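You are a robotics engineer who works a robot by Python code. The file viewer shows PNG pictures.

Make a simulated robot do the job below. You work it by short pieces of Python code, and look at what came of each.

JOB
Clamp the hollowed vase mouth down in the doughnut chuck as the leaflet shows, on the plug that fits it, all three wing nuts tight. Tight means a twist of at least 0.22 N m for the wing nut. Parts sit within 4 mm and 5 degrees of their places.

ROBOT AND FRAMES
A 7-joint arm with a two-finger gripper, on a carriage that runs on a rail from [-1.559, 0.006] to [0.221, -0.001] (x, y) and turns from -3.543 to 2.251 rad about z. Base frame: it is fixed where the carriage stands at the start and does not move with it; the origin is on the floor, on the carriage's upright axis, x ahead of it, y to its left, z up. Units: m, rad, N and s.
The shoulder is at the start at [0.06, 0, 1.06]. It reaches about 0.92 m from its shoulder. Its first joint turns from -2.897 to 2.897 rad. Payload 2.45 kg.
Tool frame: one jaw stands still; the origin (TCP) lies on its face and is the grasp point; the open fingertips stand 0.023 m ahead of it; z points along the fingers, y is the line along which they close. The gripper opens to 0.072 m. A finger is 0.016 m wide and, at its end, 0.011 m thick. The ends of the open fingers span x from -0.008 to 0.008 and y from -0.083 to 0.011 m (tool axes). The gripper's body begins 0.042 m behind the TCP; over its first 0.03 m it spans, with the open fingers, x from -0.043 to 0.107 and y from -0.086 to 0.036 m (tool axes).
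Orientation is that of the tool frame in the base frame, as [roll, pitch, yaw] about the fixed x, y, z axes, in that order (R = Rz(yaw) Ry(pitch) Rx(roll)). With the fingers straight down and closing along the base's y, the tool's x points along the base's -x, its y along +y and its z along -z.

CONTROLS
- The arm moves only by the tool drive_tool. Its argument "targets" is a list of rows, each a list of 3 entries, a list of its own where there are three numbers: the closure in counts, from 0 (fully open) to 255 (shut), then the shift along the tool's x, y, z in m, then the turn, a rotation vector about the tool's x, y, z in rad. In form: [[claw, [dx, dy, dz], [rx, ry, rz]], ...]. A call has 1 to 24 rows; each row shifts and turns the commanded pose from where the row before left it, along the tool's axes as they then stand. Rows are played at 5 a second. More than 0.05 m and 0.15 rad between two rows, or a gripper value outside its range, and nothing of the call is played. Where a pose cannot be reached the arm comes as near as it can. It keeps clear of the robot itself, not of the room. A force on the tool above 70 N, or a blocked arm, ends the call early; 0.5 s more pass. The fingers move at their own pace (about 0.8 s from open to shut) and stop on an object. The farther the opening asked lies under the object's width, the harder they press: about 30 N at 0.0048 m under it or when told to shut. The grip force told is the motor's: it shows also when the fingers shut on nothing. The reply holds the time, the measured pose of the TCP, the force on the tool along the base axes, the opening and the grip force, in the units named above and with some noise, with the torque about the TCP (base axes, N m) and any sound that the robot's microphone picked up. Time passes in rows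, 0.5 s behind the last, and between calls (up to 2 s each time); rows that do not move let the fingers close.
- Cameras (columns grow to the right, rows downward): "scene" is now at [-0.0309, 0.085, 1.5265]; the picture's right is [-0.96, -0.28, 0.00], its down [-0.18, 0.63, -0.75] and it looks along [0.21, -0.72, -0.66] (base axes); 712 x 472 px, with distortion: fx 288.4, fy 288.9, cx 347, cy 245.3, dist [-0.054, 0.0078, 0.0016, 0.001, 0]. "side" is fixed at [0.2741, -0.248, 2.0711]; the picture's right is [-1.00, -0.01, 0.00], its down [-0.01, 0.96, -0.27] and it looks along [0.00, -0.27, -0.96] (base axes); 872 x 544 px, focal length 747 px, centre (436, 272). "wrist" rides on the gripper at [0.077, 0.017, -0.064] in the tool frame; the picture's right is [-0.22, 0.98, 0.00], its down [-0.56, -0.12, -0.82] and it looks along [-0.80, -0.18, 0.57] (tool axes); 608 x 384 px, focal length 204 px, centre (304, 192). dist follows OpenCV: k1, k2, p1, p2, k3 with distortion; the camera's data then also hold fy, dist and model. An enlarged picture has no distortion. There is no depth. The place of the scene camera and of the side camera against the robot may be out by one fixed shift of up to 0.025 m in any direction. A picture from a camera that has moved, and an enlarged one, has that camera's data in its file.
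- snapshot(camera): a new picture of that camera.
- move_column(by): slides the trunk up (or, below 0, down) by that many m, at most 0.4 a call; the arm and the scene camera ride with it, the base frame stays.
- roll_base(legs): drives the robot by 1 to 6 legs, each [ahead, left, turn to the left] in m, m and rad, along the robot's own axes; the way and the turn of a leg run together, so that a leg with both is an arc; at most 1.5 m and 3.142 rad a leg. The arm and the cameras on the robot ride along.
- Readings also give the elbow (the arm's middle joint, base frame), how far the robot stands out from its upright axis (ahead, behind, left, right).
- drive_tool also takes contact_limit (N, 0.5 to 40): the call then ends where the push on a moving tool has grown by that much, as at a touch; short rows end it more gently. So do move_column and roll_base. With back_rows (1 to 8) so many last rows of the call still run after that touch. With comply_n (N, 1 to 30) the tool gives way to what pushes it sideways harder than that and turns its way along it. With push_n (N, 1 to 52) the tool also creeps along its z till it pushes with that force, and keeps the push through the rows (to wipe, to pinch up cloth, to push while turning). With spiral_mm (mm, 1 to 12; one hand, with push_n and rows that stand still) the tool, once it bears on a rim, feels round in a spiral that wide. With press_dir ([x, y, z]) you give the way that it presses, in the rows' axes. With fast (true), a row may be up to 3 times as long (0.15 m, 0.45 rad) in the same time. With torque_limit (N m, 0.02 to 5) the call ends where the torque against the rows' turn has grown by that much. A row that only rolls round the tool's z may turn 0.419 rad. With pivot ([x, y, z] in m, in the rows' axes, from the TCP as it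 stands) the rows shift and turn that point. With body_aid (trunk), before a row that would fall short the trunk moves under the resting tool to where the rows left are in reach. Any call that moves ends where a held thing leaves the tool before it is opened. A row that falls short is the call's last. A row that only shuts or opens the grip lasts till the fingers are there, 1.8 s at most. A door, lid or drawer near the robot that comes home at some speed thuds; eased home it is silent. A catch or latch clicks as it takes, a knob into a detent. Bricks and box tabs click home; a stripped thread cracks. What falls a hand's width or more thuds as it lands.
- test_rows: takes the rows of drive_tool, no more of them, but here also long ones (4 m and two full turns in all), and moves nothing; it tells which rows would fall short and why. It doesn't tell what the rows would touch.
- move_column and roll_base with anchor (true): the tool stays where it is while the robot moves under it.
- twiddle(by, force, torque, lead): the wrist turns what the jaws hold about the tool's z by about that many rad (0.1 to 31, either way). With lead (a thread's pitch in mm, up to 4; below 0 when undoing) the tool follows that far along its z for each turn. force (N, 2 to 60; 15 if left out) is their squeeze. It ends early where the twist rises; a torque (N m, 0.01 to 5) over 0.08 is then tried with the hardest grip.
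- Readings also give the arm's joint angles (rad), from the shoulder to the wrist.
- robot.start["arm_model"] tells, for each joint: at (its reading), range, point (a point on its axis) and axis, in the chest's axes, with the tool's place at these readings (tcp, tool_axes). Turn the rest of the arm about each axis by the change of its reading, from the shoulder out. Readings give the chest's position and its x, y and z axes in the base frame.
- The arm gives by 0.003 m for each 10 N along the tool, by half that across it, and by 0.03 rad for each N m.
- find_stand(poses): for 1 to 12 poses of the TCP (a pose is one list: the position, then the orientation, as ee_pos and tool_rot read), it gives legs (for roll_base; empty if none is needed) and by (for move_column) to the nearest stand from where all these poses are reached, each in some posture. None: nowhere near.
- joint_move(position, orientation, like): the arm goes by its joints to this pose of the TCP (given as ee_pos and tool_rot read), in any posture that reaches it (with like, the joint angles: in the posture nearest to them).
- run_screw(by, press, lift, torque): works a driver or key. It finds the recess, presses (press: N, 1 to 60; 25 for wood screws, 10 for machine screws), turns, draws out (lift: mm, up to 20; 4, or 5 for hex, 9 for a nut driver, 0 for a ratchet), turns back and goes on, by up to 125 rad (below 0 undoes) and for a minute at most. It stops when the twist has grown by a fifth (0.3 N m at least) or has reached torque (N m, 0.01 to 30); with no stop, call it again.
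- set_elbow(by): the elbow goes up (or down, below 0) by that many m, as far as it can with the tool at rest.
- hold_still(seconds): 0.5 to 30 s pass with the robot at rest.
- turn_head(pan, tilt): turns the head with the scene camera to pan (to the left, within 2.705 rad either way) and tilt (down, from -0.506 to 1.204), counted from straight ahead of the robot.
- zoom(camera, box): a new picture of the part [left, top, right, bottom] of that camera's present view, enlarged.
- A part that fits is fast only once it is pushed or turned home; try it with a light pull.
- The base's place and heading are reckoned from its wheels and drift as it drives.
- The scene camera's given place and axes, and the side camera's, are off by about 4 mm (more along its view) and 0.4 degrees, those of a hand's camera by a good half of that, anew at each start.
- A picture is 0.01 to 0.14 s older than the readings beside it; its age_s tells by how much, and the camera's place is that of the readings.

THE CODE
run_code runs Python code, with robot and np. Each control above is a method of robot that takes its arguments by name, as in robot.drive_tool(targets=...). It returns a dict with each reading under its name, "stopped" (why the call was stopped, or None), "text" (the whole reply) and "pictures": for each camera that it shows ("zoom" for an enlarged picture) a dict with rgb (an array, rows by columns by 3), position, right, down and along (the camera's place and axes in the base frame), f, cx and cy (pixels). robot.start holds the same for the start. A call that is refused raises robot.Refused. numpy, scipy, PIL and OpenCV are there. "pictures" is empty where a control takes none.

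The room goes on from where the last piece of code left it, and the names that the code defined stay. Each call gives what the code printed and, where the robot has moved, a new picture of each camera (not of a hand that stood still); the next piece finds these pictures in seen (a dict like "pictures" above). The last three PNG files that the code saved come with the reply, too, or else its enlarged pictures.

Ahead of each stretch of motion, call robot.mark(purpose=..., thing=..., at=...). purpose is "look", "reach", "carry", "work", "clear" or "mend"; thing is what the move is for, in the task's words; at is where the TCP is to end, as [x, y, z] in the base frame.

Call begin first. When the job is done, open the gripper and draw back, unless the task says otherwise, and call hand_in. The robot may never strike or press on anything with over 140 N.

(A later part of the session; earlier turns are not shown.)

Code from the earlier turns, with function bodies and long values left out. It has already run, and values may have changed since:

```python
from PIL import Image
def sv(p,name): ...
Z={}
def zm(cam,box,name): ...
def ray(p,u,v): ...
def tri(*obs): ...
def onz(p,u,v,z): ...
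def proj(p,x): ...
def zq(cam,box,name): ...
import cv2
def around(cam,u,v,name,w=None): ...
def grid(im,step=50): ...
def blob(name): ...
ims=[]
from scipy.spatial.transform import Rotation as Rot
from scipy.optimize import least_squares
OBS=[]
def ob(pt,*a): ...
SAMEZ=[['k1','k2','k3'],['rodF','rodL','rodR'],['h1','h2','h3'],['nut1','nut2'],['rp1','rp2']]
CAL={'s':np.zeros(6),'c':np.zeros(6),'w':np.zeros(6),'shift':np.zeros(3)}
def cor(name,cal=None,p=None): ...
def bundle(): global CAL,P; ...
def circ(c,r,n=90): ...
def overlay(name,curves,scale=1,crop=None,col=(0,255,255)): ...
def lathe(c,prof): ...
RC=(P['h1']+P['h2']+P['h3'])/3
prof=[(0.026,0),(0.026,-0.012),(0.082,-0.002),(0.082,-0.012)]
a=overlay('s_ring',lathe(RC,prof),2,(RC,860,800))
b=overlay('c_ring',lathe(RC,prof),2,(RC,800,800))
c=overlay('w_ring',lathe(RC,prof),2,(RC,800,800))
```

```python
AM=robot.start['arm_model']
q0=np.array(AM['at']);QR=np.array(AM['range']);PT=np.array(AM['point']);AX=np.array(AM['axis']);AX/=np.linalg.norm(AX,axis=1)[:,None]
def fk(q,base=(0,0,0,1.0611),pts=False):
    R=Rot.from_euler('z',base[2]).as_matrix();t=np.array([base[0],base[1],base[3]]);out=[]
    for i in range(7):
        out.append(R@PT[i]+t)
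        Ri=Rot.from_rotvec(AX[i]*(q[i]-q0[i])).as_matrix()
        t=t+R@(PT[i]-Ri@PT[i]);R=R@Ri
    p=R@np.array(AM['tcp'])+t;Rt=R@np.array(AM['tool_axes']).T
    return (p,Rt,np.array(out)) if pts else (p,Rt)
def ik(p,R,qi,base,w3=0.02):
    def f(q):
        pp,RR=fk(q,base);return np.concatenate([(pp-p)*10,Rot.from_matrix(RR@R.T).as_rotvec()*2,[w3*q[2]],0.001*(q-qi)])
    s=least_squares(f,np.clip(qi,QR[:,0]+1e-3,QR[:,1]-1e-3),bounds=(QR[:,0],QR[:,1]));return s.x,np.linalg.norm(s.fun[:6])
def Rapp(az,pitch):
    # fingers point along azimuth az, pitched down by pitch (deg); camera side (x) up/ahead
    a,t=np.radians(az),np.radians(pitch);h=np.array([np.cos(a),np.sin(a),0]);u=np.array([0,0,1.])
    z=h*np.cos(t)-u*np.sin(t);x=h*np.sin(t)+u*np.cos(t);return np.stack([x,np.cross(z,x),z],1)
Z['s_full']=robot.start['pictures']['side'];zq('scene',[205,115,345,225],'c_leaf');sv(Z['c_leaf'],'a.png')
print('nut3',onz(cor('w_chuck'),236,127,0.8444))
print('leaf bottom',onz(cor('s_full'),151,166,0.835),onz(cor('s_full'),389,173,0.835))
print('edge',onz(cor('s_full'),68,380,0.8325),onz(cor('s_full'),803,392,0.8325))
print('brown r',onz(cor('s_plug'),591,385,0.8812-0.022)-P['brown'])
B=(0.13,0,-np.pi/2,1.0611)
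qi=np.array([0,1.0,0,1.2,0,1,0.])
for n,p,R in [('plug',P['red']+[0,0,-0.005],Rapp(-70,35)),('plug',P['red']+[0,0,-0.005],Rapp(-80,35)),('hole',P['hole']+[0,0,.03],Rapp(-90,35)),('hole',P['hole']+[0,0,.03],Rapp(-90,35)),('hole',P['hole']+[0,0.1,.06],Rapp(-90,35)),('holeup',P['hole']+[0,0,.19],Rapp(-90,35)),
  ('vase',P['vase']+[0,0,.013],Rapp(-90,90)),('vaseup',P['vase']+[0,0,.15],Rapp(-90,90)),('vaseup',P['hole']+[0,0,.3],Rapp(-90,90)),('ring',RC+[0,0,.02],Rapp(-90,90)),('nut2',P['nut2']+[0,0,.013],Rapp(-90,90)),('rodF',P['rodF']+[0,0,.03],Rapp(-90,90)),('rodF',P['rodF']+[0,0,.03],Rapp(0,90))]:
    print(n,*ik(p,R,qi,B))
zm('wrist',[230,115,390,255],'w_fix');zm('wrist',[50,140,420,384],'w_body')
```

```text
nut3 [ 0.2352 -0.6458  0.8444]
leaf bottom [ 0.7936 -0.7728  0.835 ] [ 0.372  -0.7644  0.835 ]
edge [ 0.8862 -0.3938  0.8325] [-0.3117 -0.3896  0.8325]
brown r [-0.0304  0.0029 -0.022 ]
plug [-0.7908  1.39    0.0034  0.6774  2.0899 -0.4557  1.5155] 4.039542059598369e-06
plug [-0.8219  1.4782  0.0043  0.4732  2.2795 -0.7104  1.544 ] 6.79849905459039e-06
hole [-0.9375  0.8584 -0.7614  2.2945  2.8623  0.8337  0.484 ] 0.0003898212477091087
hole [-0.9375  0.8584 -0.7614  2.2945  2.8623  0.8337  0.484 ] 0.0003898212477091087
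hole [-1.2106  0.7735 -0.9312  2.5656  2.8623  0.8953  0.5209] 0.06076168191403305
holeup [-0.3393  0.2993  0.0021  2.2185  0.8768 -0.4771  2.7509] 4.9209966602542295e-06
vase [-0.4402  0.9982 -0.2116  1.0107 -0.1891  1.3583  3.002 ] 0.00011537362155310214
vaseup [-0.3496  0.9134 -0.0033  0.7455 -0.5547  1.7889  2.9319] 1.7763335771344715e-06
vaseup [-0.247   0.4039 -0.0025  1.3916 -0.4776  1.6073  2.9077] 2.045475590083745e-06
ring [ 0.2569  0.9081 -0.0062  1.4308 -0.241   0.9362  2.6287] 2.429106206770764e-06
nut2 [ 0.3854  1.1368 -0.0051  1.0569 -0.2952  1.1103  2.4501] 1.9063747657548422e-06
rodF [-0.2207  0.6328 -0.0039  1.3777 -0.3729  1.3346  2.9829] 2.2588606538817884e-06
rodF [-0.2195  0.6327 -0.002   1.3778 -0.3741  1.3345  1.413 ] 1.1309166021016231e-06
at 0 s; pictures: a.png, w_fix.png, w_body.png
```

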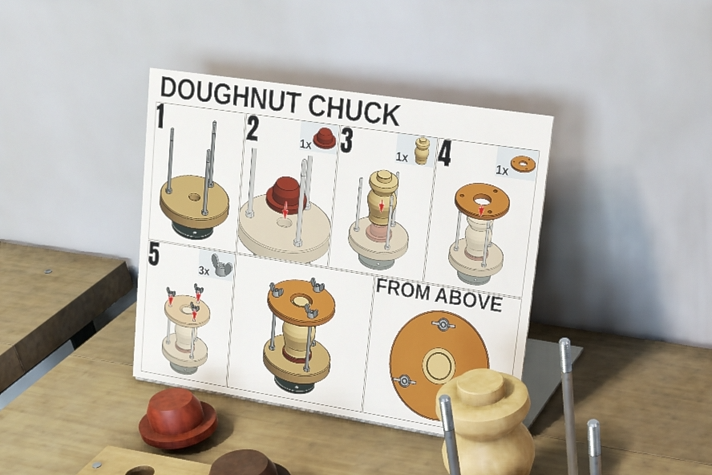

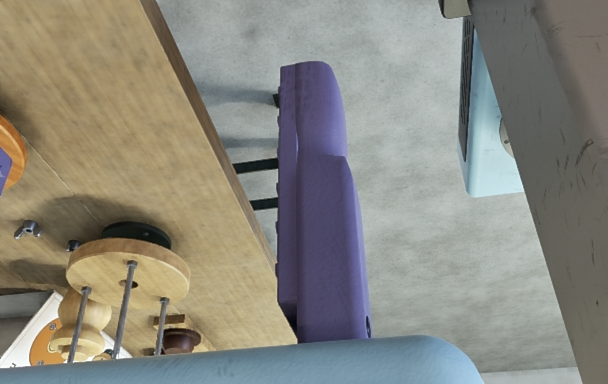

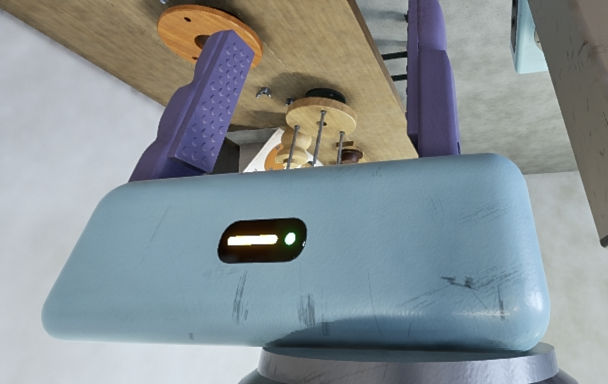

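```python
def pose(r): return np.array(r['ee_pos']),Rot.from_euler('xyz',r['tool_rot']).as_matrix()
def seg(a,b,n=120): return np.linspace(a,b,n)
def boxe(lo,hi):
    out=[]
    for i in range(3):
        j,k=[m for m in range(3) if m!=i]
        for a in (lo,hi):
            for b in (lo,hi):
                p=np.zeros(3);q=np.zeros(3);p[i]=lo[i];q[i]=hi[i];p[j]=q[j]=a[j];p[k]=q[k]=b[k];out.append(seg(p,q))
    return out
p0,R0=pose(robot.start)
model=boxe([-.008,0,-.042],[.008,.011,.023])+boxe([-.008,-.083,-.042],[.008,-.072,.023])+boxe([-.022,-.078,-.069],[.022,.027,-.042])+[circ([0,0,-.072],.043,300),circ([0,0,-.09],.043,300)]
cur=[c@R0.T+p0 for c in model]
Image.fromarray(overlay('c_hand',cur,3,(p0+[0,0,.05],1000,800),col=(255,0,0))).save('a.png')
Image.fromarray(overlay('w_body',cur,2,col=(255,0,0))).save('b.png')
Image.fromarray(np.hstack([overlay('w_fix',cur,2,col=(255,0,0))[:,400:900],overlay('w_ring',cur,2,col=(255,0,0))[:,500:1100]])).save('c.png')
print('leaf top',tri((cor('s_full'),386,7),(cor('c_leaf'),553,116)))
```

```text
leaf top (array([ 0.3651, -0.9149,  1.099 ]), [0.001, 0.001])
at 0 s; pictures: a.png, b.png, c.png
```

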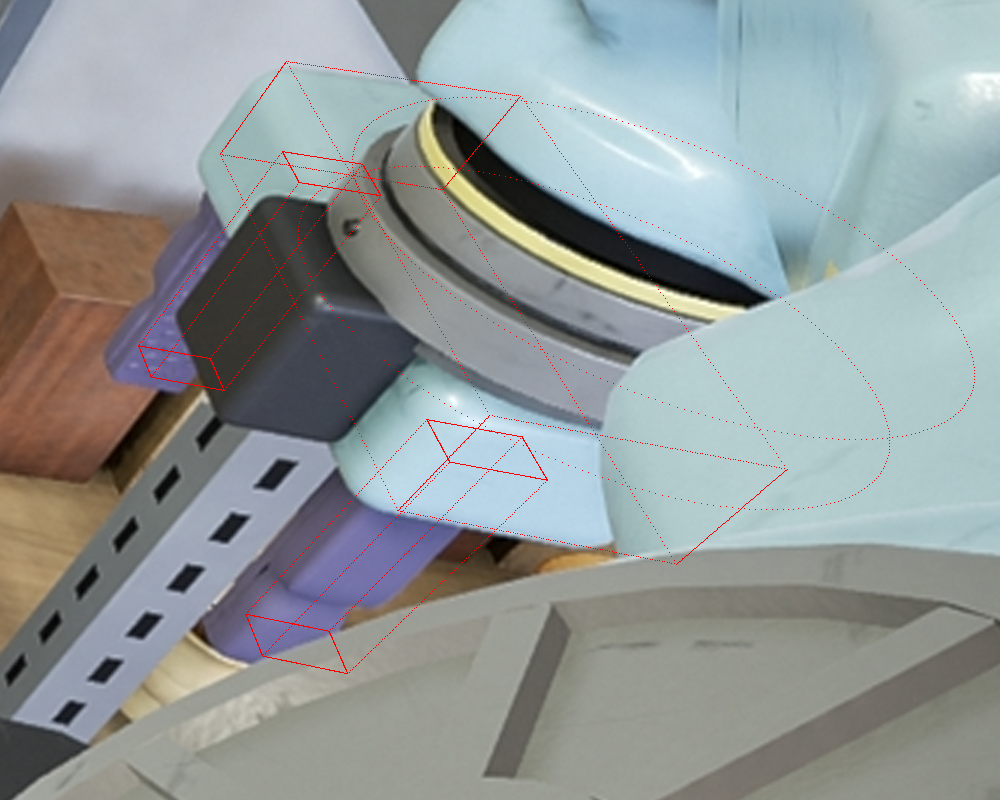

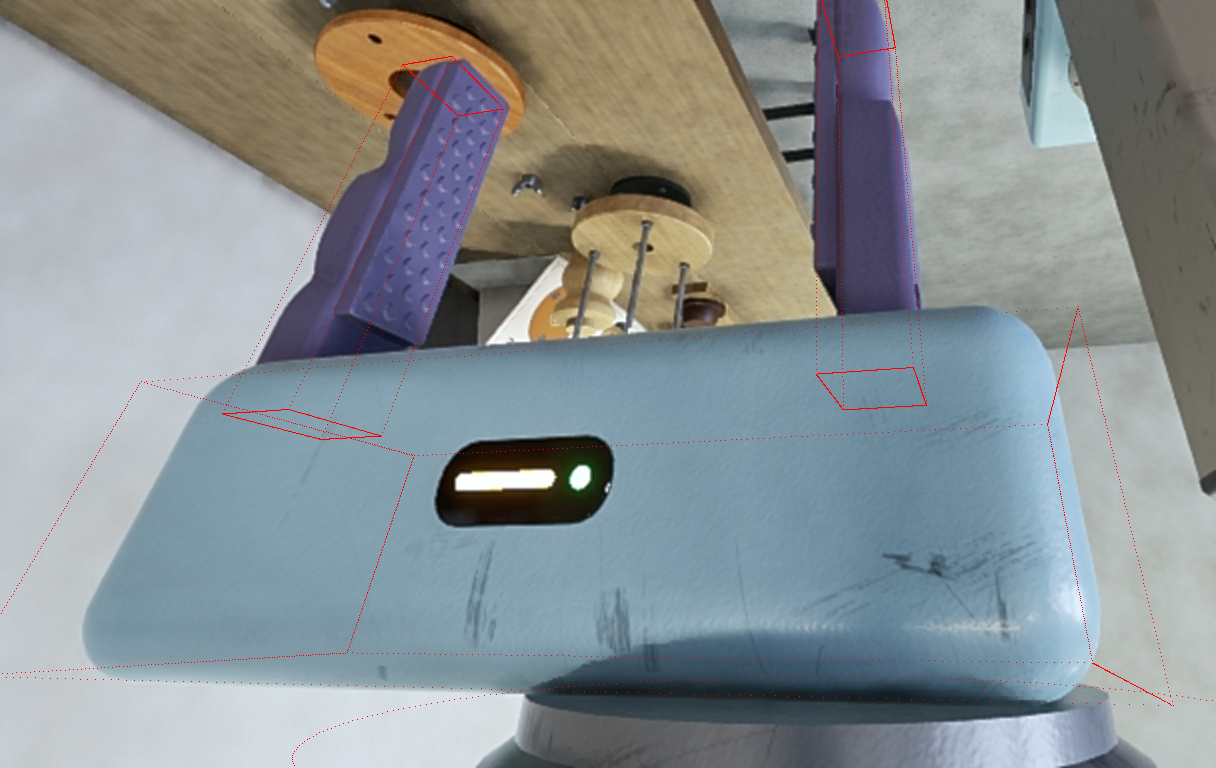

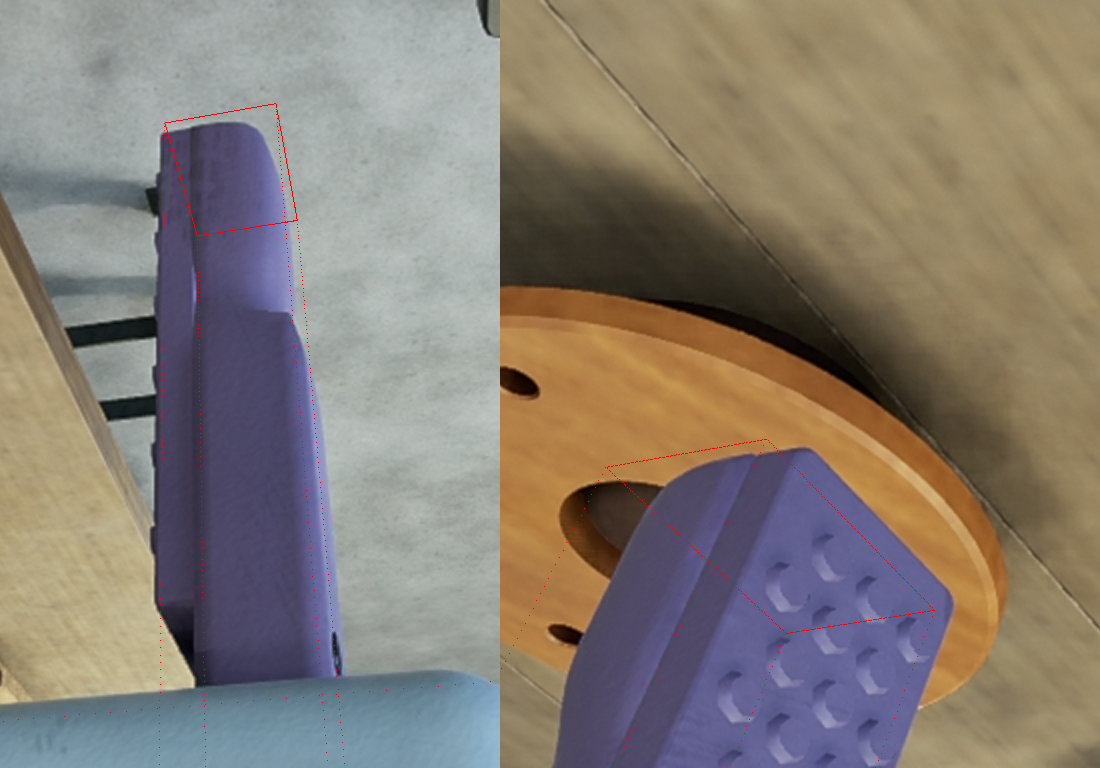

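```python
robot.mark(purpose='reach',thing='plug',at=[0.67,-0.68,0.88])
r=robot.roll_base(legs=[[0,0,-1.571],[0,0.218,0]],anchor=True)
print(r['text'])
```

```text
t: 17.8
ee_pos: [-0.2876, -0.2172, 1.197]
tool_rot: [3.142, -0.001, 3.141]
wrist_force: [-1.0, -0.3, 0.3]
wrist_torque: [0.0, 0.0, -0.01]
opening: 0.0718
gripper_force: 0.0
joint angles: [-1.227, -0.672, -1.957, 1.365, -1.185, 1.813, -2.922]
elbow: [-0.0448, 0.0, 1.3683]
trunk travel left (down, up): [-0.544, 0.046]
robot x, y, heading: [0.2167, 0.0002, -1.581]
stands out: [0.308, 0.228, 0.218, 1.988]
chest position: [0.2178, -0.0011, 1.061]
chest axes: [[-0.0118, -0.9999, -0.0001], [0.9999, -0.0118, 0.0001], [-0.0001, -0.0001, 1.0]]
head pan, tilt: [-1.286, 0.723]
at 18 s; pictures: scene, wrist, side
```

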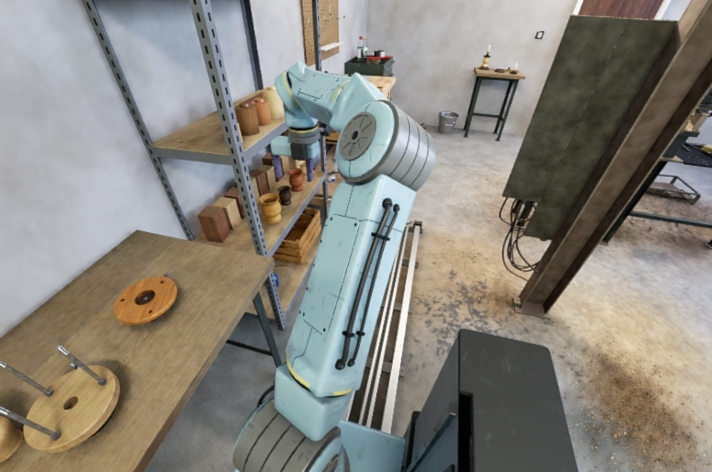

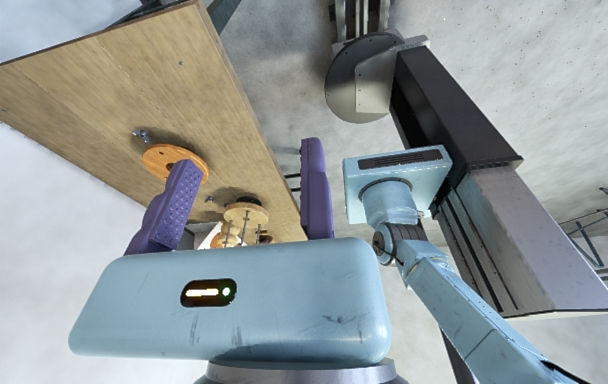

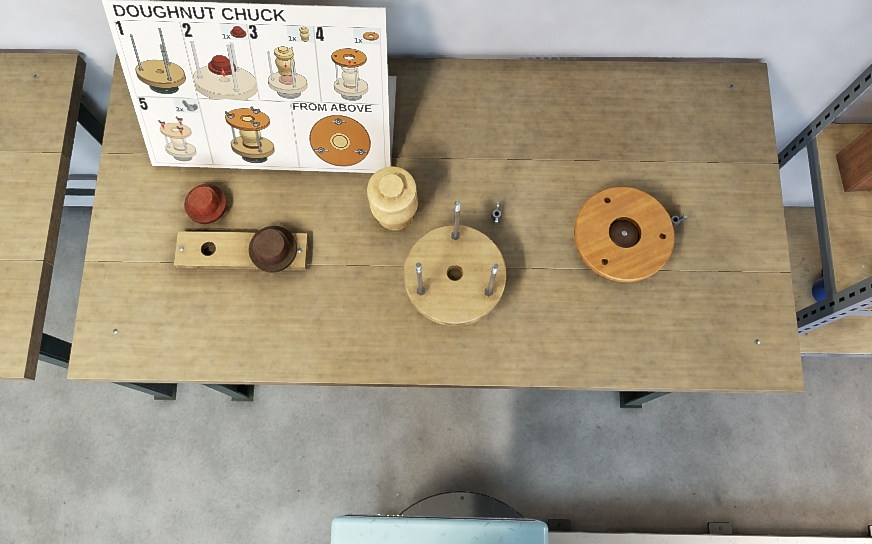

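```python
LAST=r
p1,R1=pose(r)
around('scene',297,140,'c_hand2',w=130)
print({a:b for a,b in Z['c_hand2'].items() if a!='rgb'})
cur=[c@R1.T+p1 for c in model]
Image.fromarray(grid(overlay('c_hand2',[],2))).save('a.png')
Image.fromarray(overlay('c_hand2',cur,2,col=(255,0,0))).save('b.png')
around('scene',146,298,'c_ring2');zq('scene',[0,335,170,460],'c_chuck2')
print(Z['c_chuck2']['rgb'].shape)
Image.fromarray(np.hstack([Z['c_ring2']['rgb'],Z['c_chuck2']['rgb']])).save('c.png')
s=robot.snapshot(camera='wrist');print(s['text'],s.keys())
w=s['pictures']['wrist'];print(R1.T@(w['position']-p1))
```

```text
{'position': array([0.303 , 0.0292, 1.5269]), 'right': array([-0.2686,  0.9632,  0.0001]), 'down': array([ 0.6365,  0.1776, -0.7505]), 'along': array([-0.723 , -0.2016, -0.6608]), 'f': 1508.3, 'cx': 625.1, 'cy': 801.0, 'age_s': 0.023}
(475, 712, 3)
taken dict_keys(['stopped', 'text', 'taken', 'pictures'])
[ 0.0807  0.0173 -0.0627]
at 18 s; pictures: a.png, b.png, c.png
```

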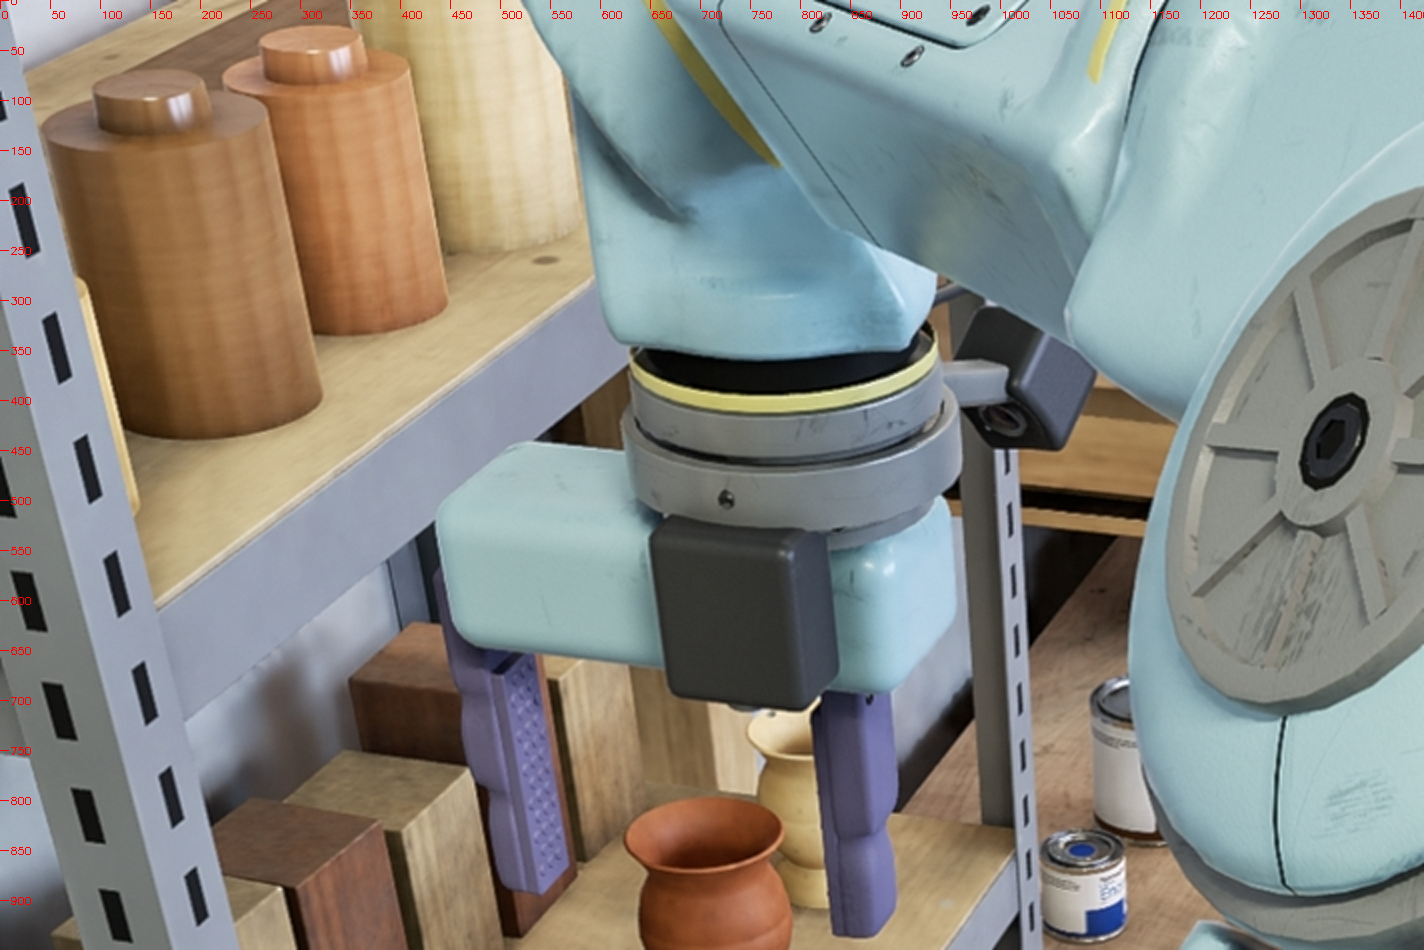

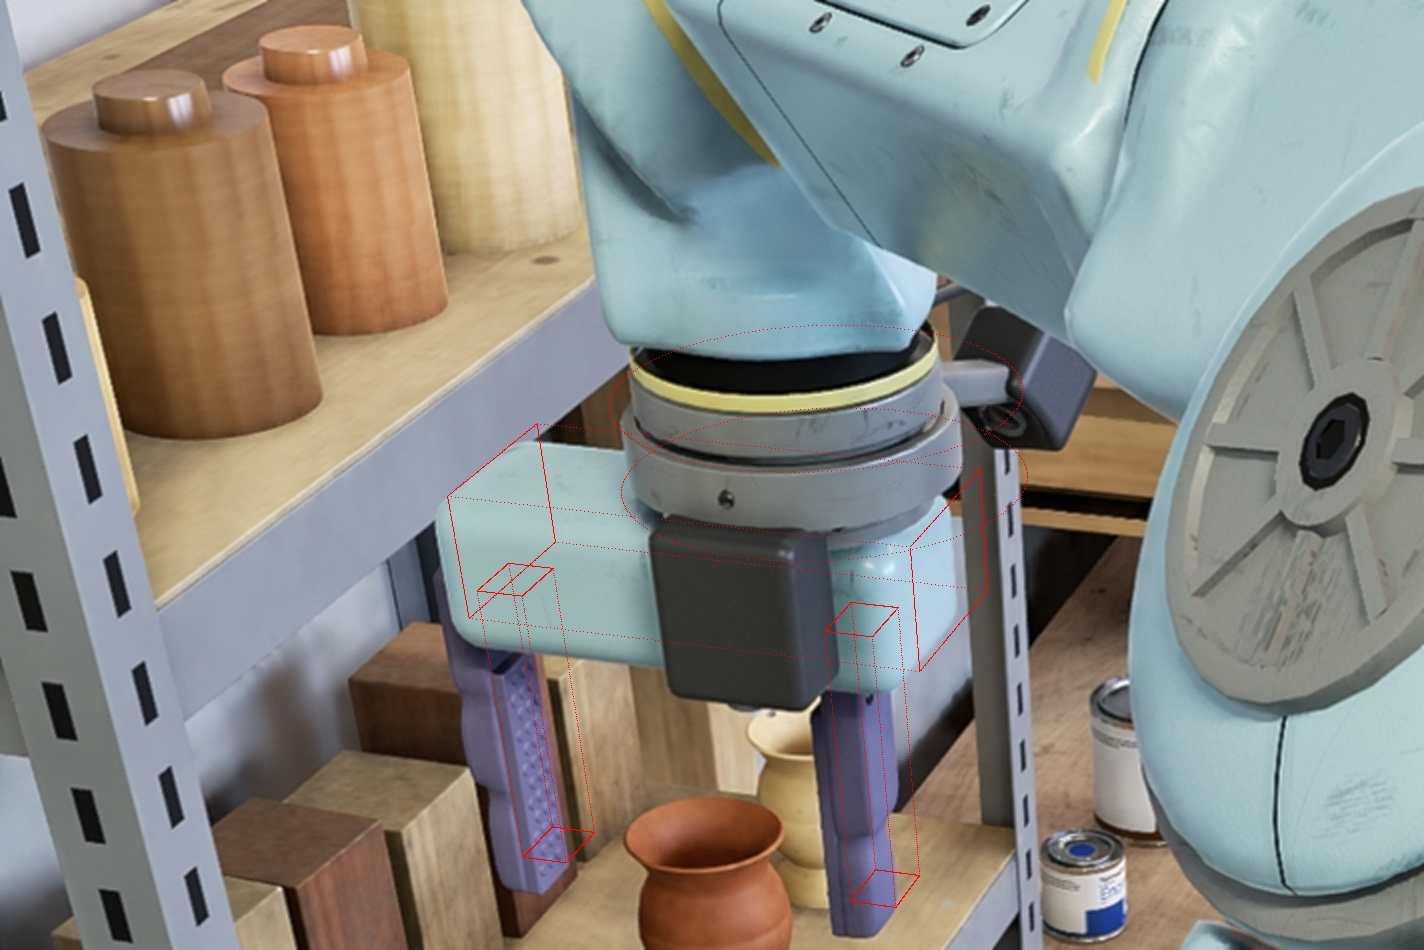

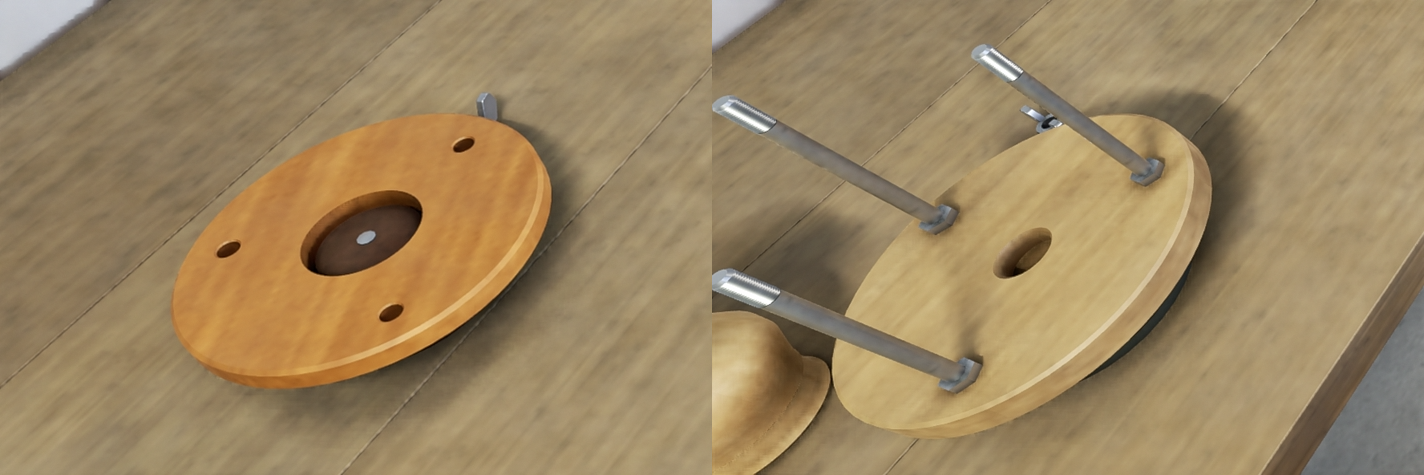

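```python
robot.mark(purpose='look',thing='doughnut chuck',at=[float(v) for v in p1])
r=robot.turn_head(pan=0.05,tilt=0.8);print(r['text']);LAST=r
p1,R1=pose(r);w=robot.snapshot(camera='wrist')['pictures']['wrist'];print(w['position'],R1.T@(w['position']-p1))
def boxp(lo,hi,s=0.004):
    g=np.stack(np.meshgrid(*[np.linspace(a,b,max(2,int((b-a)/s)+1)) for a,b in zip(lo,hi)]),-1).reshape(-1,3)
    m=(np.isclose(g,lo)|np.isclose(g,hi)).any(1);return g[m]
def hand(op):
    d={'fix':boxp([-.008,0,-.042],[.008,.013,.023]),'mov':boxp([-.008,-op-.014,-.042],[.008,-op,.023]),'box':boxp([-.022,-.077,-.071],[.022,.026,-.042]),'motor':boxp([-.043,-.018,-.08],[-.022,.018,-.043])}
    d['flange']=np.vstack([circ([0,0,z],.036 if z>-.095 else .033,60) for z in np.arange(-.112,-.07,.004)])
    d['link']=np.vstack([circ([0,0,z],.038+max(0,-z-.13)*0.6,60) for z in np.arange(-.2,-.113,.004)])
    Rc=np.array([[-0.2164,0.9763,0],[-0.5614,-0.1233,-0.8183],[-0.7988,-0.1778,0.5748]])
    d['cam']=boxp([-.014,-.014,-.028],[.014,.014,0])@Rc+[.077,.017,-.064]
    d['brk']=boxp([.03,-.007,-.095],[.1,.007,-.07])@Rot.from_euler('z',0.218).as_matrix().T
    return d
H=hand(0.058)
rods=np.array([P[k][:2]-P['hole'][:2] for k in('rodF','rodL','rodR')])
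for lam in [0,10,20,25,30,35,40]:
    best=None
    for az in range(90,170,2):
        R=Rapp(az,90+lam);cl={}
        for k,pts in H.items():
            w=(pts-[0,-.024,.016])@R.T+[0,0,.019]
            d=np.sqrt((np.linalg.norm(w[:,None,:2]-rods,axis=2)**2)+np.maximum(0,w[:,2:]-.148)**2).min()-.004;cl[k]=round(d*1000,1)
        if best is None or min(cl.values())>best[0]:best=(min(cl.values()),az,cl)
    R=Rapp(best[1],90+lam);wr=P['red']+[0,0,-.013]+R@[0,.024,-.1976]
    print(lam,best[:2],{k:float(v) for k,v in best[2].items()},np.linalg.norm(wr-[.217,-.061,1.061]))
zq('scene',[280,150,420,280],'c_chuck3');sv(Z['c_chuck3'],'a.png')
```

```text
t: 19.7
ee_pos: [-0.2873, -0.217, 1.1972]
tool_rot: [-3.14, -0.003, 3.138]
wrist_force: [0.1, 0.4, 0.1]
wrist_torque: [0.0, -0.03, 0.0]
opening: 0.0718
gripper_force: 0.0
joint angles: [-1.227, -0.672, -1.957, 1.365, -1.185, 1.813, -2.922]
elbow: [-0.0448, 0.0, 1.3683]
trunk travel left (down, up): [-0.544, 0.046]
robot x, y, heading: [0.2167, 0.0002, -1.581]
stands out: [0.308, 0.228, 0.229, 1.988]
chest position: [0.218, -0.001, 1.0611]
chest axes: [[-0.0118, -0.9999, 0.0], [0.9999, -0.0118, 0.0], [0.0, 0.0, 1.0]]
head pan, tilt: [0.052, 0.799]
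[-0.3679 -0.1996  1.26  ] [ 0.0809  0.017  -0.0626]
0 (np.float64(2.5), 152) {'fix': 25.5, 'mov': 18.7, 'box': 3.8, 'motor': 6.0, 'flange': 3.7, 'link': 2.5, 'cam': 21.8, 'brk': 24.0} 0.7808463754538791
10 (np.float64(8.9), 140) {'fix': 20.3, 'mov': 27.1, 'box': 8.9, 'motor': 11.7, 'flange': 10.5, 'link': 9.6, 'cam': 40.9, 'brk': 32.4} 0.7520872564885931
20 (np.float64(3.9), 130) {'fix': 19.7, 'mov': 29.3, 'box': 3.9, 'motor': 14.7, 'flange': 10.7, 'link': 4.8, 'cam': 58.4, 'brk': 41.2} 0.7223241337462443
25 (np.float64(0.7), 160) {'fix': 27.6, 'mov': 11.8, 'box': 0.7, 'motor': 22.7, 'flange': 2.0, 'link': 18.7, 'cam': 41.5, 'brk': 9.6} 0.708844005338968
30 (np.float64(-2.0), 96) {'fix': 15.7, 'mov': -1.6, 'box': -2.0, 'motor': 10.7, 'flange': -0.2, 'link': 14.3, 'cam': 74.7, 'brk': 42.9} 0.7217494409272687
35 (np.float64(-2.1), 112) {'fix': 20.2, 'mov': 4.9, 'box': -2.1, 'motor': 15.2, 'flange': 20.6, 'link': 27.2, 'cam': 85.7, 'brk': 63.3} 0.6899142944669967
40 (np.float64(-2.1), 112) {'fix': 20.2, 'mov': 1.3, 'box': -2.1, 'motor': 15.2, 'flange': 23.1, 'link': 32.6, 'cam': 87.5, 'brk': 65.0} 0.6776181425789318
at 20 s; pictures: scene, wrist, side, a.png
```

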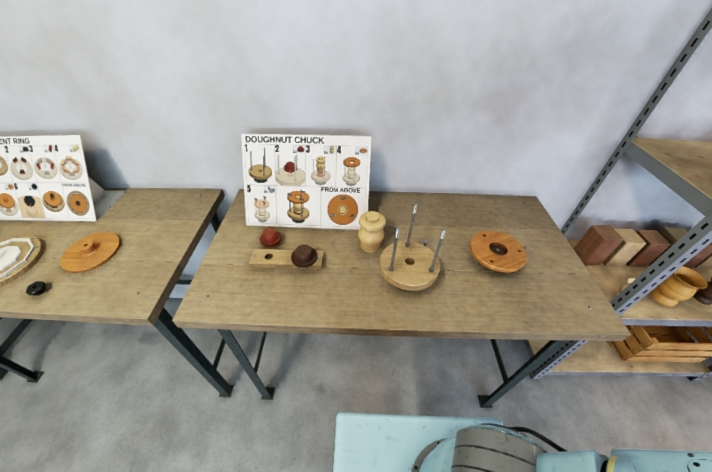

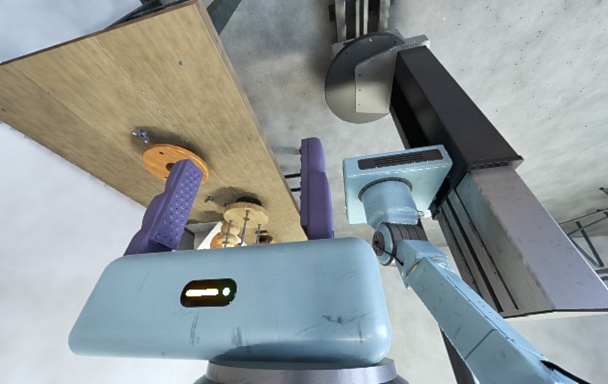

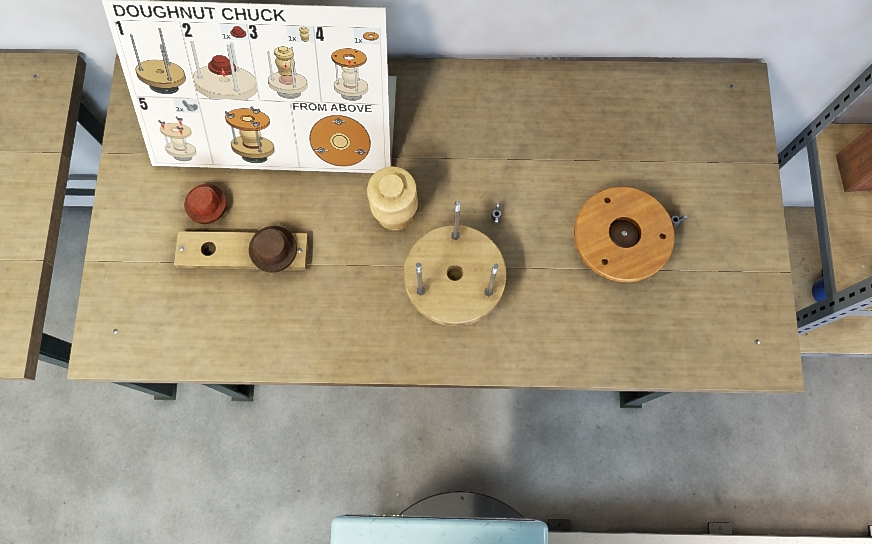

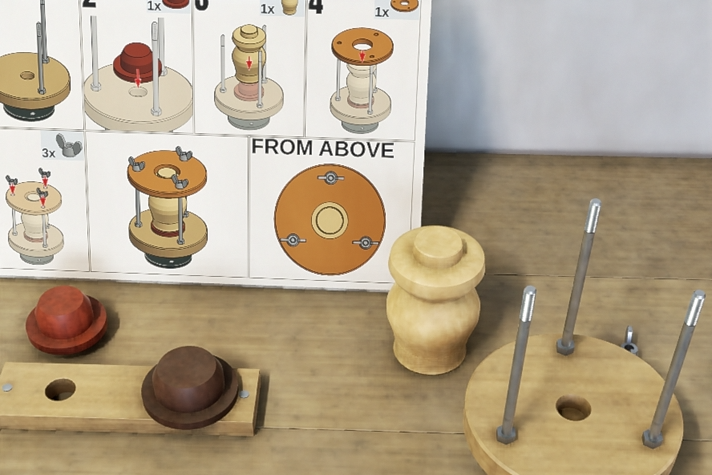

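```python
def clear(lam,az,zc=.016,h=.019):
    R=Rapp(az,90+lam);cl={}
    for k,pts in H.items():
        w=(pts-[0,-.024,zc])@R.T+[0,0,h]
        cl[k]=round(float(np.sqrt((np.linalg.norm(w[:,None,:2]-rods,axis=2)**2)+np.maximum(0,w[:,2:]-.148)**2).min()-.004)*1000,1)
    return cl
for lam in [-70,-60,-50,-45,-40,-30,-20,-15,-10,12,15,17,45,50,55,60]:
    best=None
    for az in (range(60,180,2) if lam>0 else range(-180,-60,2)):
        cl=clear(lam,az)
        if best is None or min(cl.values())>best[0]:best=(min(cl.values()),az,cl)
    R=Rapp(best[1],90+lam);off=R@[0,.024,-.1976]
    low=min((((pts-[0,-.024,.016])@R.T)[:,2].min()+.031) for k,pts in H.items() if k not in('fix','mov'))
    print(lam,best[:2],best[2],round(0.791-np.linalg.norm(off[:2]),3),round(low,3))
around('scene',412,247,'c_chuck3',w=140);around('scene',498,251,'c_ring3');around('scene',287,250,'c_plug3');around('scene',371,230,'c_vase3')
Image.fromarray(np.vstack([np.hstack([Z['c_chuck3']['rgb'][:470],Z['c_ring3']['rgb'][:470]]),np.hstack([Z['c_plug3']['rgb'][:470],Z['c_vase3']['rgb'][:470]])])).save('a.png')
around('scene',589,308,'c_k1b');around('scene',524,203,'c_k2b');around('scene',208,295,'c_k3b');around('wrist',180,63,'w_k1b');around('wrist',1,108,'w_k2b')
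for k in ['c_k1b','c_k2b','c_k3b','w_k1b','w_k2b']:print(k,blob(k))
```

```text
-70 (1.6, -90) {'fix': 12.9, 'mov': 1.9, 'box': 12.7, 'motor': 30.3, 'flange': 38.9, 'link': 78.7, 'cam': 1.6, 'brk': 13.3} 0.604 0.011
-60 (-2.1, -138) {'fix': 19.8, 'mov': 17.2, 'box': -2.1, 'motor': 15.7, 'flange': 5.5, 'link': 37.6, 'cam': 34.0, 'brk': 33.3} 0.618 0.023
-50 (-1.2, -88) {'fix': 11.8, 'mov': 2.9, 'box': -1.2, 'motor': 24.8, 'flange': 13.8, 'link': 44.1, 'cam': 1.0, 'brk': 0.6} 0.638 0.036
-45 (-2.1, -134) {'fix': 19.6, 'mov': 16.4, 'box': -2.1, 'motor': 19.8, 'flange': 2.0, 'link': 17.2, 'cam': -1.7, 'brk': 7.2} 0.649 0.042
-40 (-2.0, -112) {'fix': 20.5, 'mov': 0.7, 'box': -2.0, 'motor': 41.1, 'flange': 23.4, 'link': 33.1, 'cam': 3.0, 'brk': 9.1} 0.662 0.049
-30 (-2.0, -112) {'fix': 20.5, 'mov': 8.2, 'box': -2.0, 'motor': 40.6, 'flange': 14.3, 'link': 23.6, 'cam': 17.6, 'brk': 13.7} 0.689 0.061
-20 (3.5, -130) {'fix': 20.0, 'mov': 28.7, 'box': 3.5, 'motor': 23.9, 'flange': 10.8, 'link': 5.0, 'cam': 17.4, 'brk': 13.8} 0.719 0.072
-15 (8.0, -130) {'fix': 20.1, 'mov': 33.0, 'box': 8.0, 'motor': 23.9, 'flange': 10.7, 'link': 9.1, 'cam': 26.2, 'brk': 16.3} 0.735 0.077
-10 (8.8, -140) {'fix': 20.5, 'mov': 27.7, 'box': 8.8, 'motor': 13.6, 'flange': 10.5, 'link': 9.7, 'cam': 24.2, 'brk': 13.5} 0.749 0.082
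12 (8.3, 136) {'fix': 19.7, 'mov': 30.3, 'box': 8.3, 'motor': 13.1, 'flange': 10.8, 'link': 8.9, 'cam': 46.4, 'brk': 35.6} 0.743 0.08
15 (7.9, 130) {'fix': 19.7, 'mov': 33.6, 'box': 7.9, 'motor': 14.7, 'flange': 10.8, 'link': 9.1, 'cam': 54.8, 'brk': 41.2} 0.735 0.074
17 (7.1, 130) {'fix': 19.7, 'mov': 31.8, 'box': 7.8, 'motor': 14.6, 'flange': 13.1, 'link': 7.1, 'cam': 56.3, 'brk': 41.2} 0.728 0.071
45 (-2.0, 80) {'fix': 6.8, 'mov': 6.4, 'box': -2.0, 'motor': 1.9, 'flange': -0.3, 'link': 26.9, 'cam': 63.8, 'brk': 38.7} 0.649 0.013
50 (-1.6, 88) {'fix': 11.8, 'mov': 2.9, 'box': -1.6, 'motor': 6.8, 'flange': 14.3, 'link': 44.6, 'cam': 69.2, 'brk': 50.0} 0.638 0.001
55 (0.2, 90) {'fix': 12.9, 'mov': 1.9, 'box': 0.2, 'motor': 7.9, 'flange': 22.7, 'link': 55.8, 'cam': 69.0, 'brk': 54.6} 0.627 -0.011
60 (2.9, 88) {'fix': 11.8, 'mov': 2.9, 'box': 3.7, 'motor': 6.8, 'flange': 26.6, 'link': 62.3, 'cam': 64.3, 'brk': 54.4} 0.618 -0.022
c_k1b [(array([353.5, 233.7]), np.int32(18), np.int32(13))]
c_k2b [(array([352.8, 244.1]), np.int32(14), np.int32(8))]
c_k3b [(array([639.1,  10.9]), np.int32(14), np.int32(10)), (array([367.2, 243.6]), np.int32(17), np.int32(13)), (array([701.2, 460.9]), np.int32(25), np.int32(30))]
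w_k1b [(array([310.9, 192.4]), np.int32(29), np.int32(29))]
w_k2b [(array([ 25.9, 205.1]), np.int32(35), np.int32(21))]
at 20 s; pictures: a.png
```

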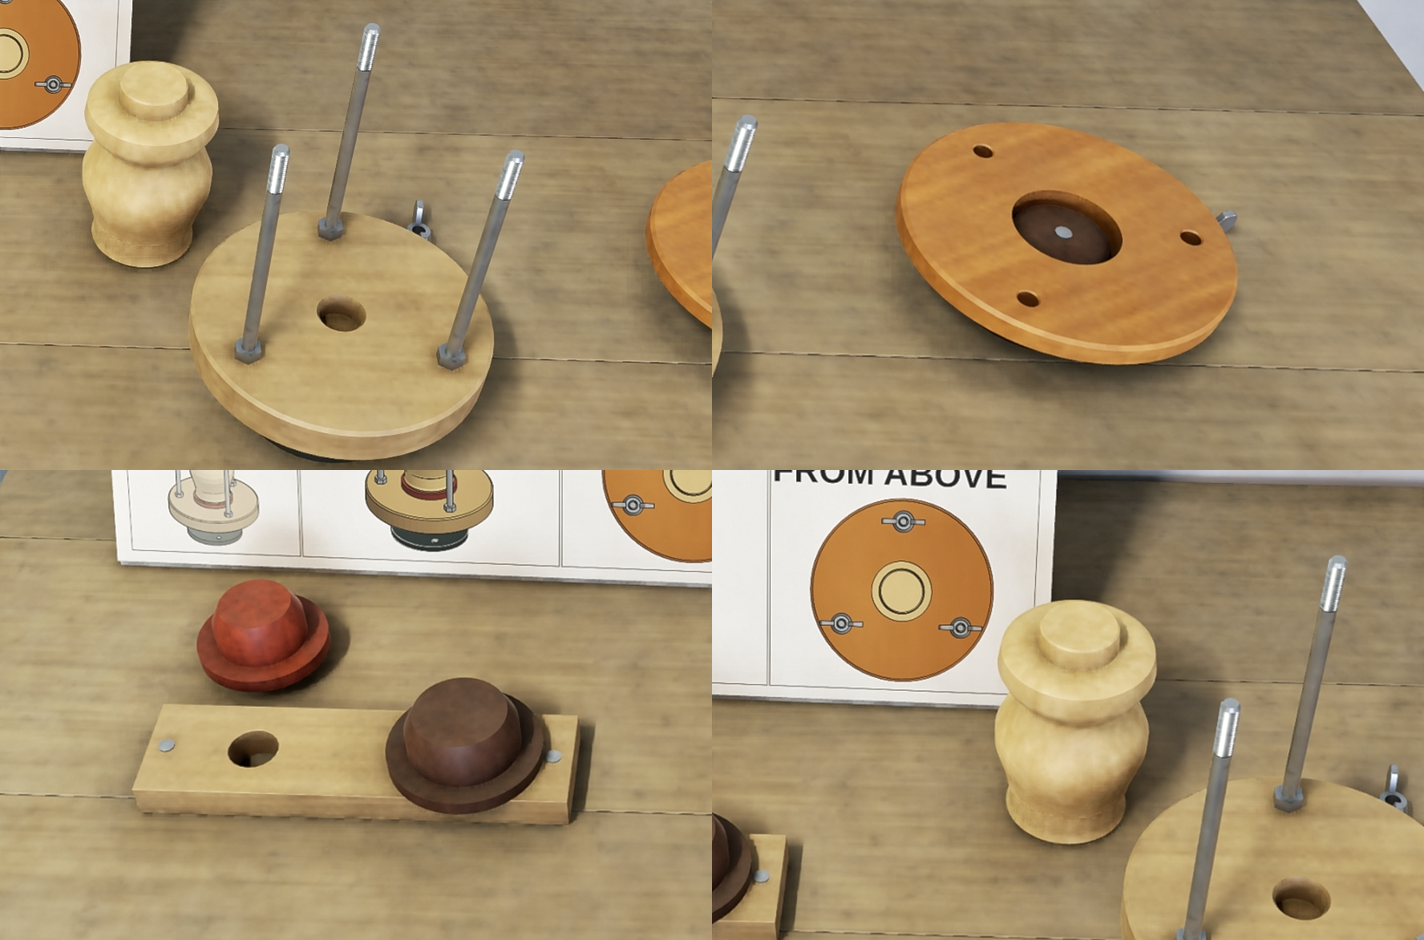

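```python
EP1={'c_hand2','c_ring2','c_chuck2','c_chuck3','c_ring3','c_plug3','c_vase3','c_k1b','c_k2b','c_k3b','w_k1b','w_k2b'}
EP0=set(Z)-EP1
ob('k1','c_k1b',353.5,233.7,'w_k1b',310.9,192.4);ob('k2','c_k2b',352.8,244.1,'w_k2b',25.9,205.1);ob('k3','c_k3b',367.2,243.6);ob('rp1','c_k3b',639.1,10.9,'c_plug3',167,275.5)
ob('hole','c_chuck3',341.5,314,'c_vase3',589.5,431,'c_chuck2',310,253);ob('rodF','c_vase3',625,90);ob('rodL','c_vase3',518,234);ob('rodR','c_chuck3',516,155,'c_ring3',36,120);ob('vase','c_vase3',367,155)
ob('h1','c_ring3',271,151,'c_ring2',228.5,249.5);ob('h2','c_ring3',316,299,'c_ring2',391,313);ob('h3','c_ring3',479,238,'c_ring2',463.5,144.5);ob('pin','c_ring3',351.5,232.5,'c_ring2',366,237.5)
ob('red','c_plug3',255,132.5);ob('brown','c_plug3',461.5,242.5);ob('rh','c_plug3',253.5,279);ob('rp2','c_plug3',553,286.5)
# fingertip corners (known in the tool frame)
KN=[('c_hand2',p1+R1@[-.008,-.072,.023],545/2,894/2),('c_hand2',p1+R1@[-.008,0,.023],830/2,936/2),('c_hand2',p1+R1@[.077,.017,-.064],1002/2,421/2)]
def cor(name,cal=None,p=None):
    cal=cal or CAL; p=p or Z[name]; k=name[0]
    R=np.stack([p['right'],p['down'],p['along']],1).astype(float)
    U,_,Vt=np.linalg.svd(R);R=U@Vt
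    pos=np.array(p['position'])+R@cal[k][:3]+(cal['shift'] if k!='w' else 0)
    R=R@Rot.from_rotvec(cal[k][3:]).as_matrix()
    if name in EP0 or k=='s':
        E=Rot.from_euler('z',cal['ep'][2]).as_matrix();pos=E@pos+[cal['ep'][0],cal['ep'][1],0];R=E@R
    q=dict(p);q.update(position=pos,right=R[:,0],down=R[:,1],along=R[:,2]);return q
def bundle(show=True):
    global CAL,P
    names=sorted({o[0] for o in OBS});N=24
    x0=np.concatenate([np.zeros(N)]+[tri(*[(Z[o[1]],o[2],o[3]) for o in OBS if o[0]==n])[0] for n in names])
    def un(x): return {'s':x[:6],'c':x[6:12],'w':x[12:18],'shift':x[18:21],'ep':x[21:24]},{n:x[N+3*i:N+3+3*i] for i,n in enumerate(names)}
    def res(x):
        cal,P=un(x);r=[];cc={n:cor(n,cal) for n in {o[1] for o in OBS}|{k[0] for k in KN}}
        for pt,pic,u,v in OBS: r+=list((proj(cc[pic],P[pt])-[u,v])/(0.8 if pic[0]!='w' else 0.8+0.0005*cc[pic]['f']/np.linalg.norm(P[pt]-cc[pic]['position'])))
        for pic,X,u,v in KN: r+=list((proj(cc[pic],X)-[u,v])/6)
        sg=np.array([.003,.003,.005,.005,.005,.005])
        r+=list(cal['s']/sg)+list(cal['c']/sg)+list(cal['w']/sg/0.55)+list(cal['shift']/0.012)+list(cal['ep']/0.003)
        for g in SAMEZ:
            for n in g[1:]: r.append((P[n][2]-P[g[0]][2])/0.0002)
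        return np.array(r)
    s=least_squares(res,x0,x_scale=0.001)
    CAL,P=un(s.x);cov=np.linalg.inv(s.jac.T@s.jac);sd=np.sqrt(np.diag(cov))
    print('cost',s.cost,len(s.fun));print(CAL)
    for i,o in enumerate(OBS+KN):
        if np.abs(s.fun[2*i:2*i+2]).max()>2.2: print('  big',o[:2],s.fun[2*i:2*i+2])
    if show:
        for i,n in enumerate(names):print(n,P[n],sd[N+3*i:N+3+3*i])
bundle()
B=(0.2179,-0.001,-1.5826,1.0611)
print(fk(LAST['joint angles'],B))
for lam in (15,17,18,20):
  for az in (140,150):
    R=Rapp(az,90+lam);p=P['red']+[0,0,-.013]+R@[0,.026,-.016]
    print(lam,az,*ik(p,R,np.array([-.6,1.3,0,.6,0,1,-1.]),B), robot.find_stand(poses=[list(map(float,p))+list(map(float,Rot.from_matrix(R).as_euler('xyz')))])['text'])
```

```text
cost 36.20598732014156 188
{'s': array([-0.0003, -0.0019,  0.0055,  0.0004, -0.0014,  0.0013]), 'c': array([ 0.0005, -0.    ,  0.0014,  0.0041,  0.0059,  0.0064]), 'w': array([-0.0001,  0.0007, -0.0043, -0.0018, -0.0022, -0.0009]), 'shift': array([-0.0003,  0.0101, -0.0113]), 'ep': array([ 0.0004,  0.0018, -0.0004])}
  big ('brown', 'c_plug') [-2.2161  0.7243]
  big ('hole', 'c_vase3') [-0.4426 -2.209 ]
  big ('brown', 'c_plug3') [-2.4401 -1.1127]
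brown [ 0.5539 -0.615   0.8872] [0.0021 0.0018 0.0017]
h1 [-0.0053 -0.6962  0.8866] [0.0021 0.0015 0.0016]
h2 [ 0.0049 -0.5892  0.8866] [0.002  0.0015 0.0016]
h3 [-0.0927 -0.6339  0.8867] [0.002  0.0014 0.0016]
hole [ 0.2495 -0.5616  0.9075] [0.002  0.0016 0.0016]
k1 [-0.2498 -0.4683  0.8387] [0.002  0.0014 0.0016]
k2 [-0.2532 -0.938   0.8387] [0.0022 0.0017 0.0016]
k3 [ 0.8091 -0.4758  0.8387] [0.0022 0.0019 0.0016]
nut1 [ 0.1768 -0.6843  0.8502] [0.0021 0.0016 0.0017]
nut2 [-0.1285 -0.6765  0.8502] [0.0021 0.0015 0.0017]
pin [-0.0311 -0.64    0.8827] [0.002  0.0015 0.0016]
red [ 0.6762 -0.696   0.8826] [0.0022 0.002  0.0017]
rh [ 0.6636 -0.6146  0.8562] [0.0021 0.0019 0.0017]
rodF [ 0.2493 -0.6247  1.0552] [0.002  0.0016 0.0016]
rodL [ 0.3035 -0.5319  1.0552] [0.002  0.0016 0.0016]
rodR [ 0.196  -0.5311  1.0552] [0.002  0.0015 0.0016]
rp1 [ 0.7084 -0.615   0.857 ] [0.0022 0.0019 0.0017]
rp2 [ 0.5087 -0.6136  0.857 ] [0.0021 0.0018 0.0017]
vase [ 0.3517 -0.688   0.9633] [0.0021 0.0018 0.0017]
(array([-0.2885, -0.2169,  1.1967]), array([[-1.    ,  0.0026, -0.0005],
       [ 0.0026,  1.    , -0.0004],
       [ 0.0005, -0.0004, -1.    ]]))
15 140 [-0.6553  1.3602 -0.001   0.4759 -0.2728  1.2362 -0.5974] 1.0254241014705372e-06 legs: None
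by: None
15 150 [-0.6416  1.3473 -0.0007  0.5049 -0.2203  1.2375 -0.8073] 9.222082805888247e-07 legs: None
by: None
17 140 [-0.6532  1.3133 -0.001   0.5876 -0.2194  1.1166 -0.5725] 4.724359176719455e-07 legs: None
by: None
17 150 [-0.6379  1.3065 -0.0006  0.6029 -0.1609  1.1311 -0.7958] 3.546949116332551e-07 legs: None
by: None
18 140 [-0.6522  1.2951 -0.001   0.6322 -0.1952  1.0648 -0.5639] 4.4272763718527914e-07 legs: None
by: None
18 150 [-0.636   1.2901 -0.0006  0.6434 -0.1326  1.0842 -0.7937] 2.439226565405738e-07 legs: None
by: None
20 140 [-0.6501  1.2643 -0.001   0.709  -0.1487  0.9699 -0.5519] 5.411127101360384e-07 legs: None
by: None
20 150 [-0.6322  1.2621 -0.0005  0.7141 -0.0768  0.9979 -0.795 ] 2.8468126187610857e-07 legs: None
by: None
at 20 s; pictures: scene, wrist, side
```

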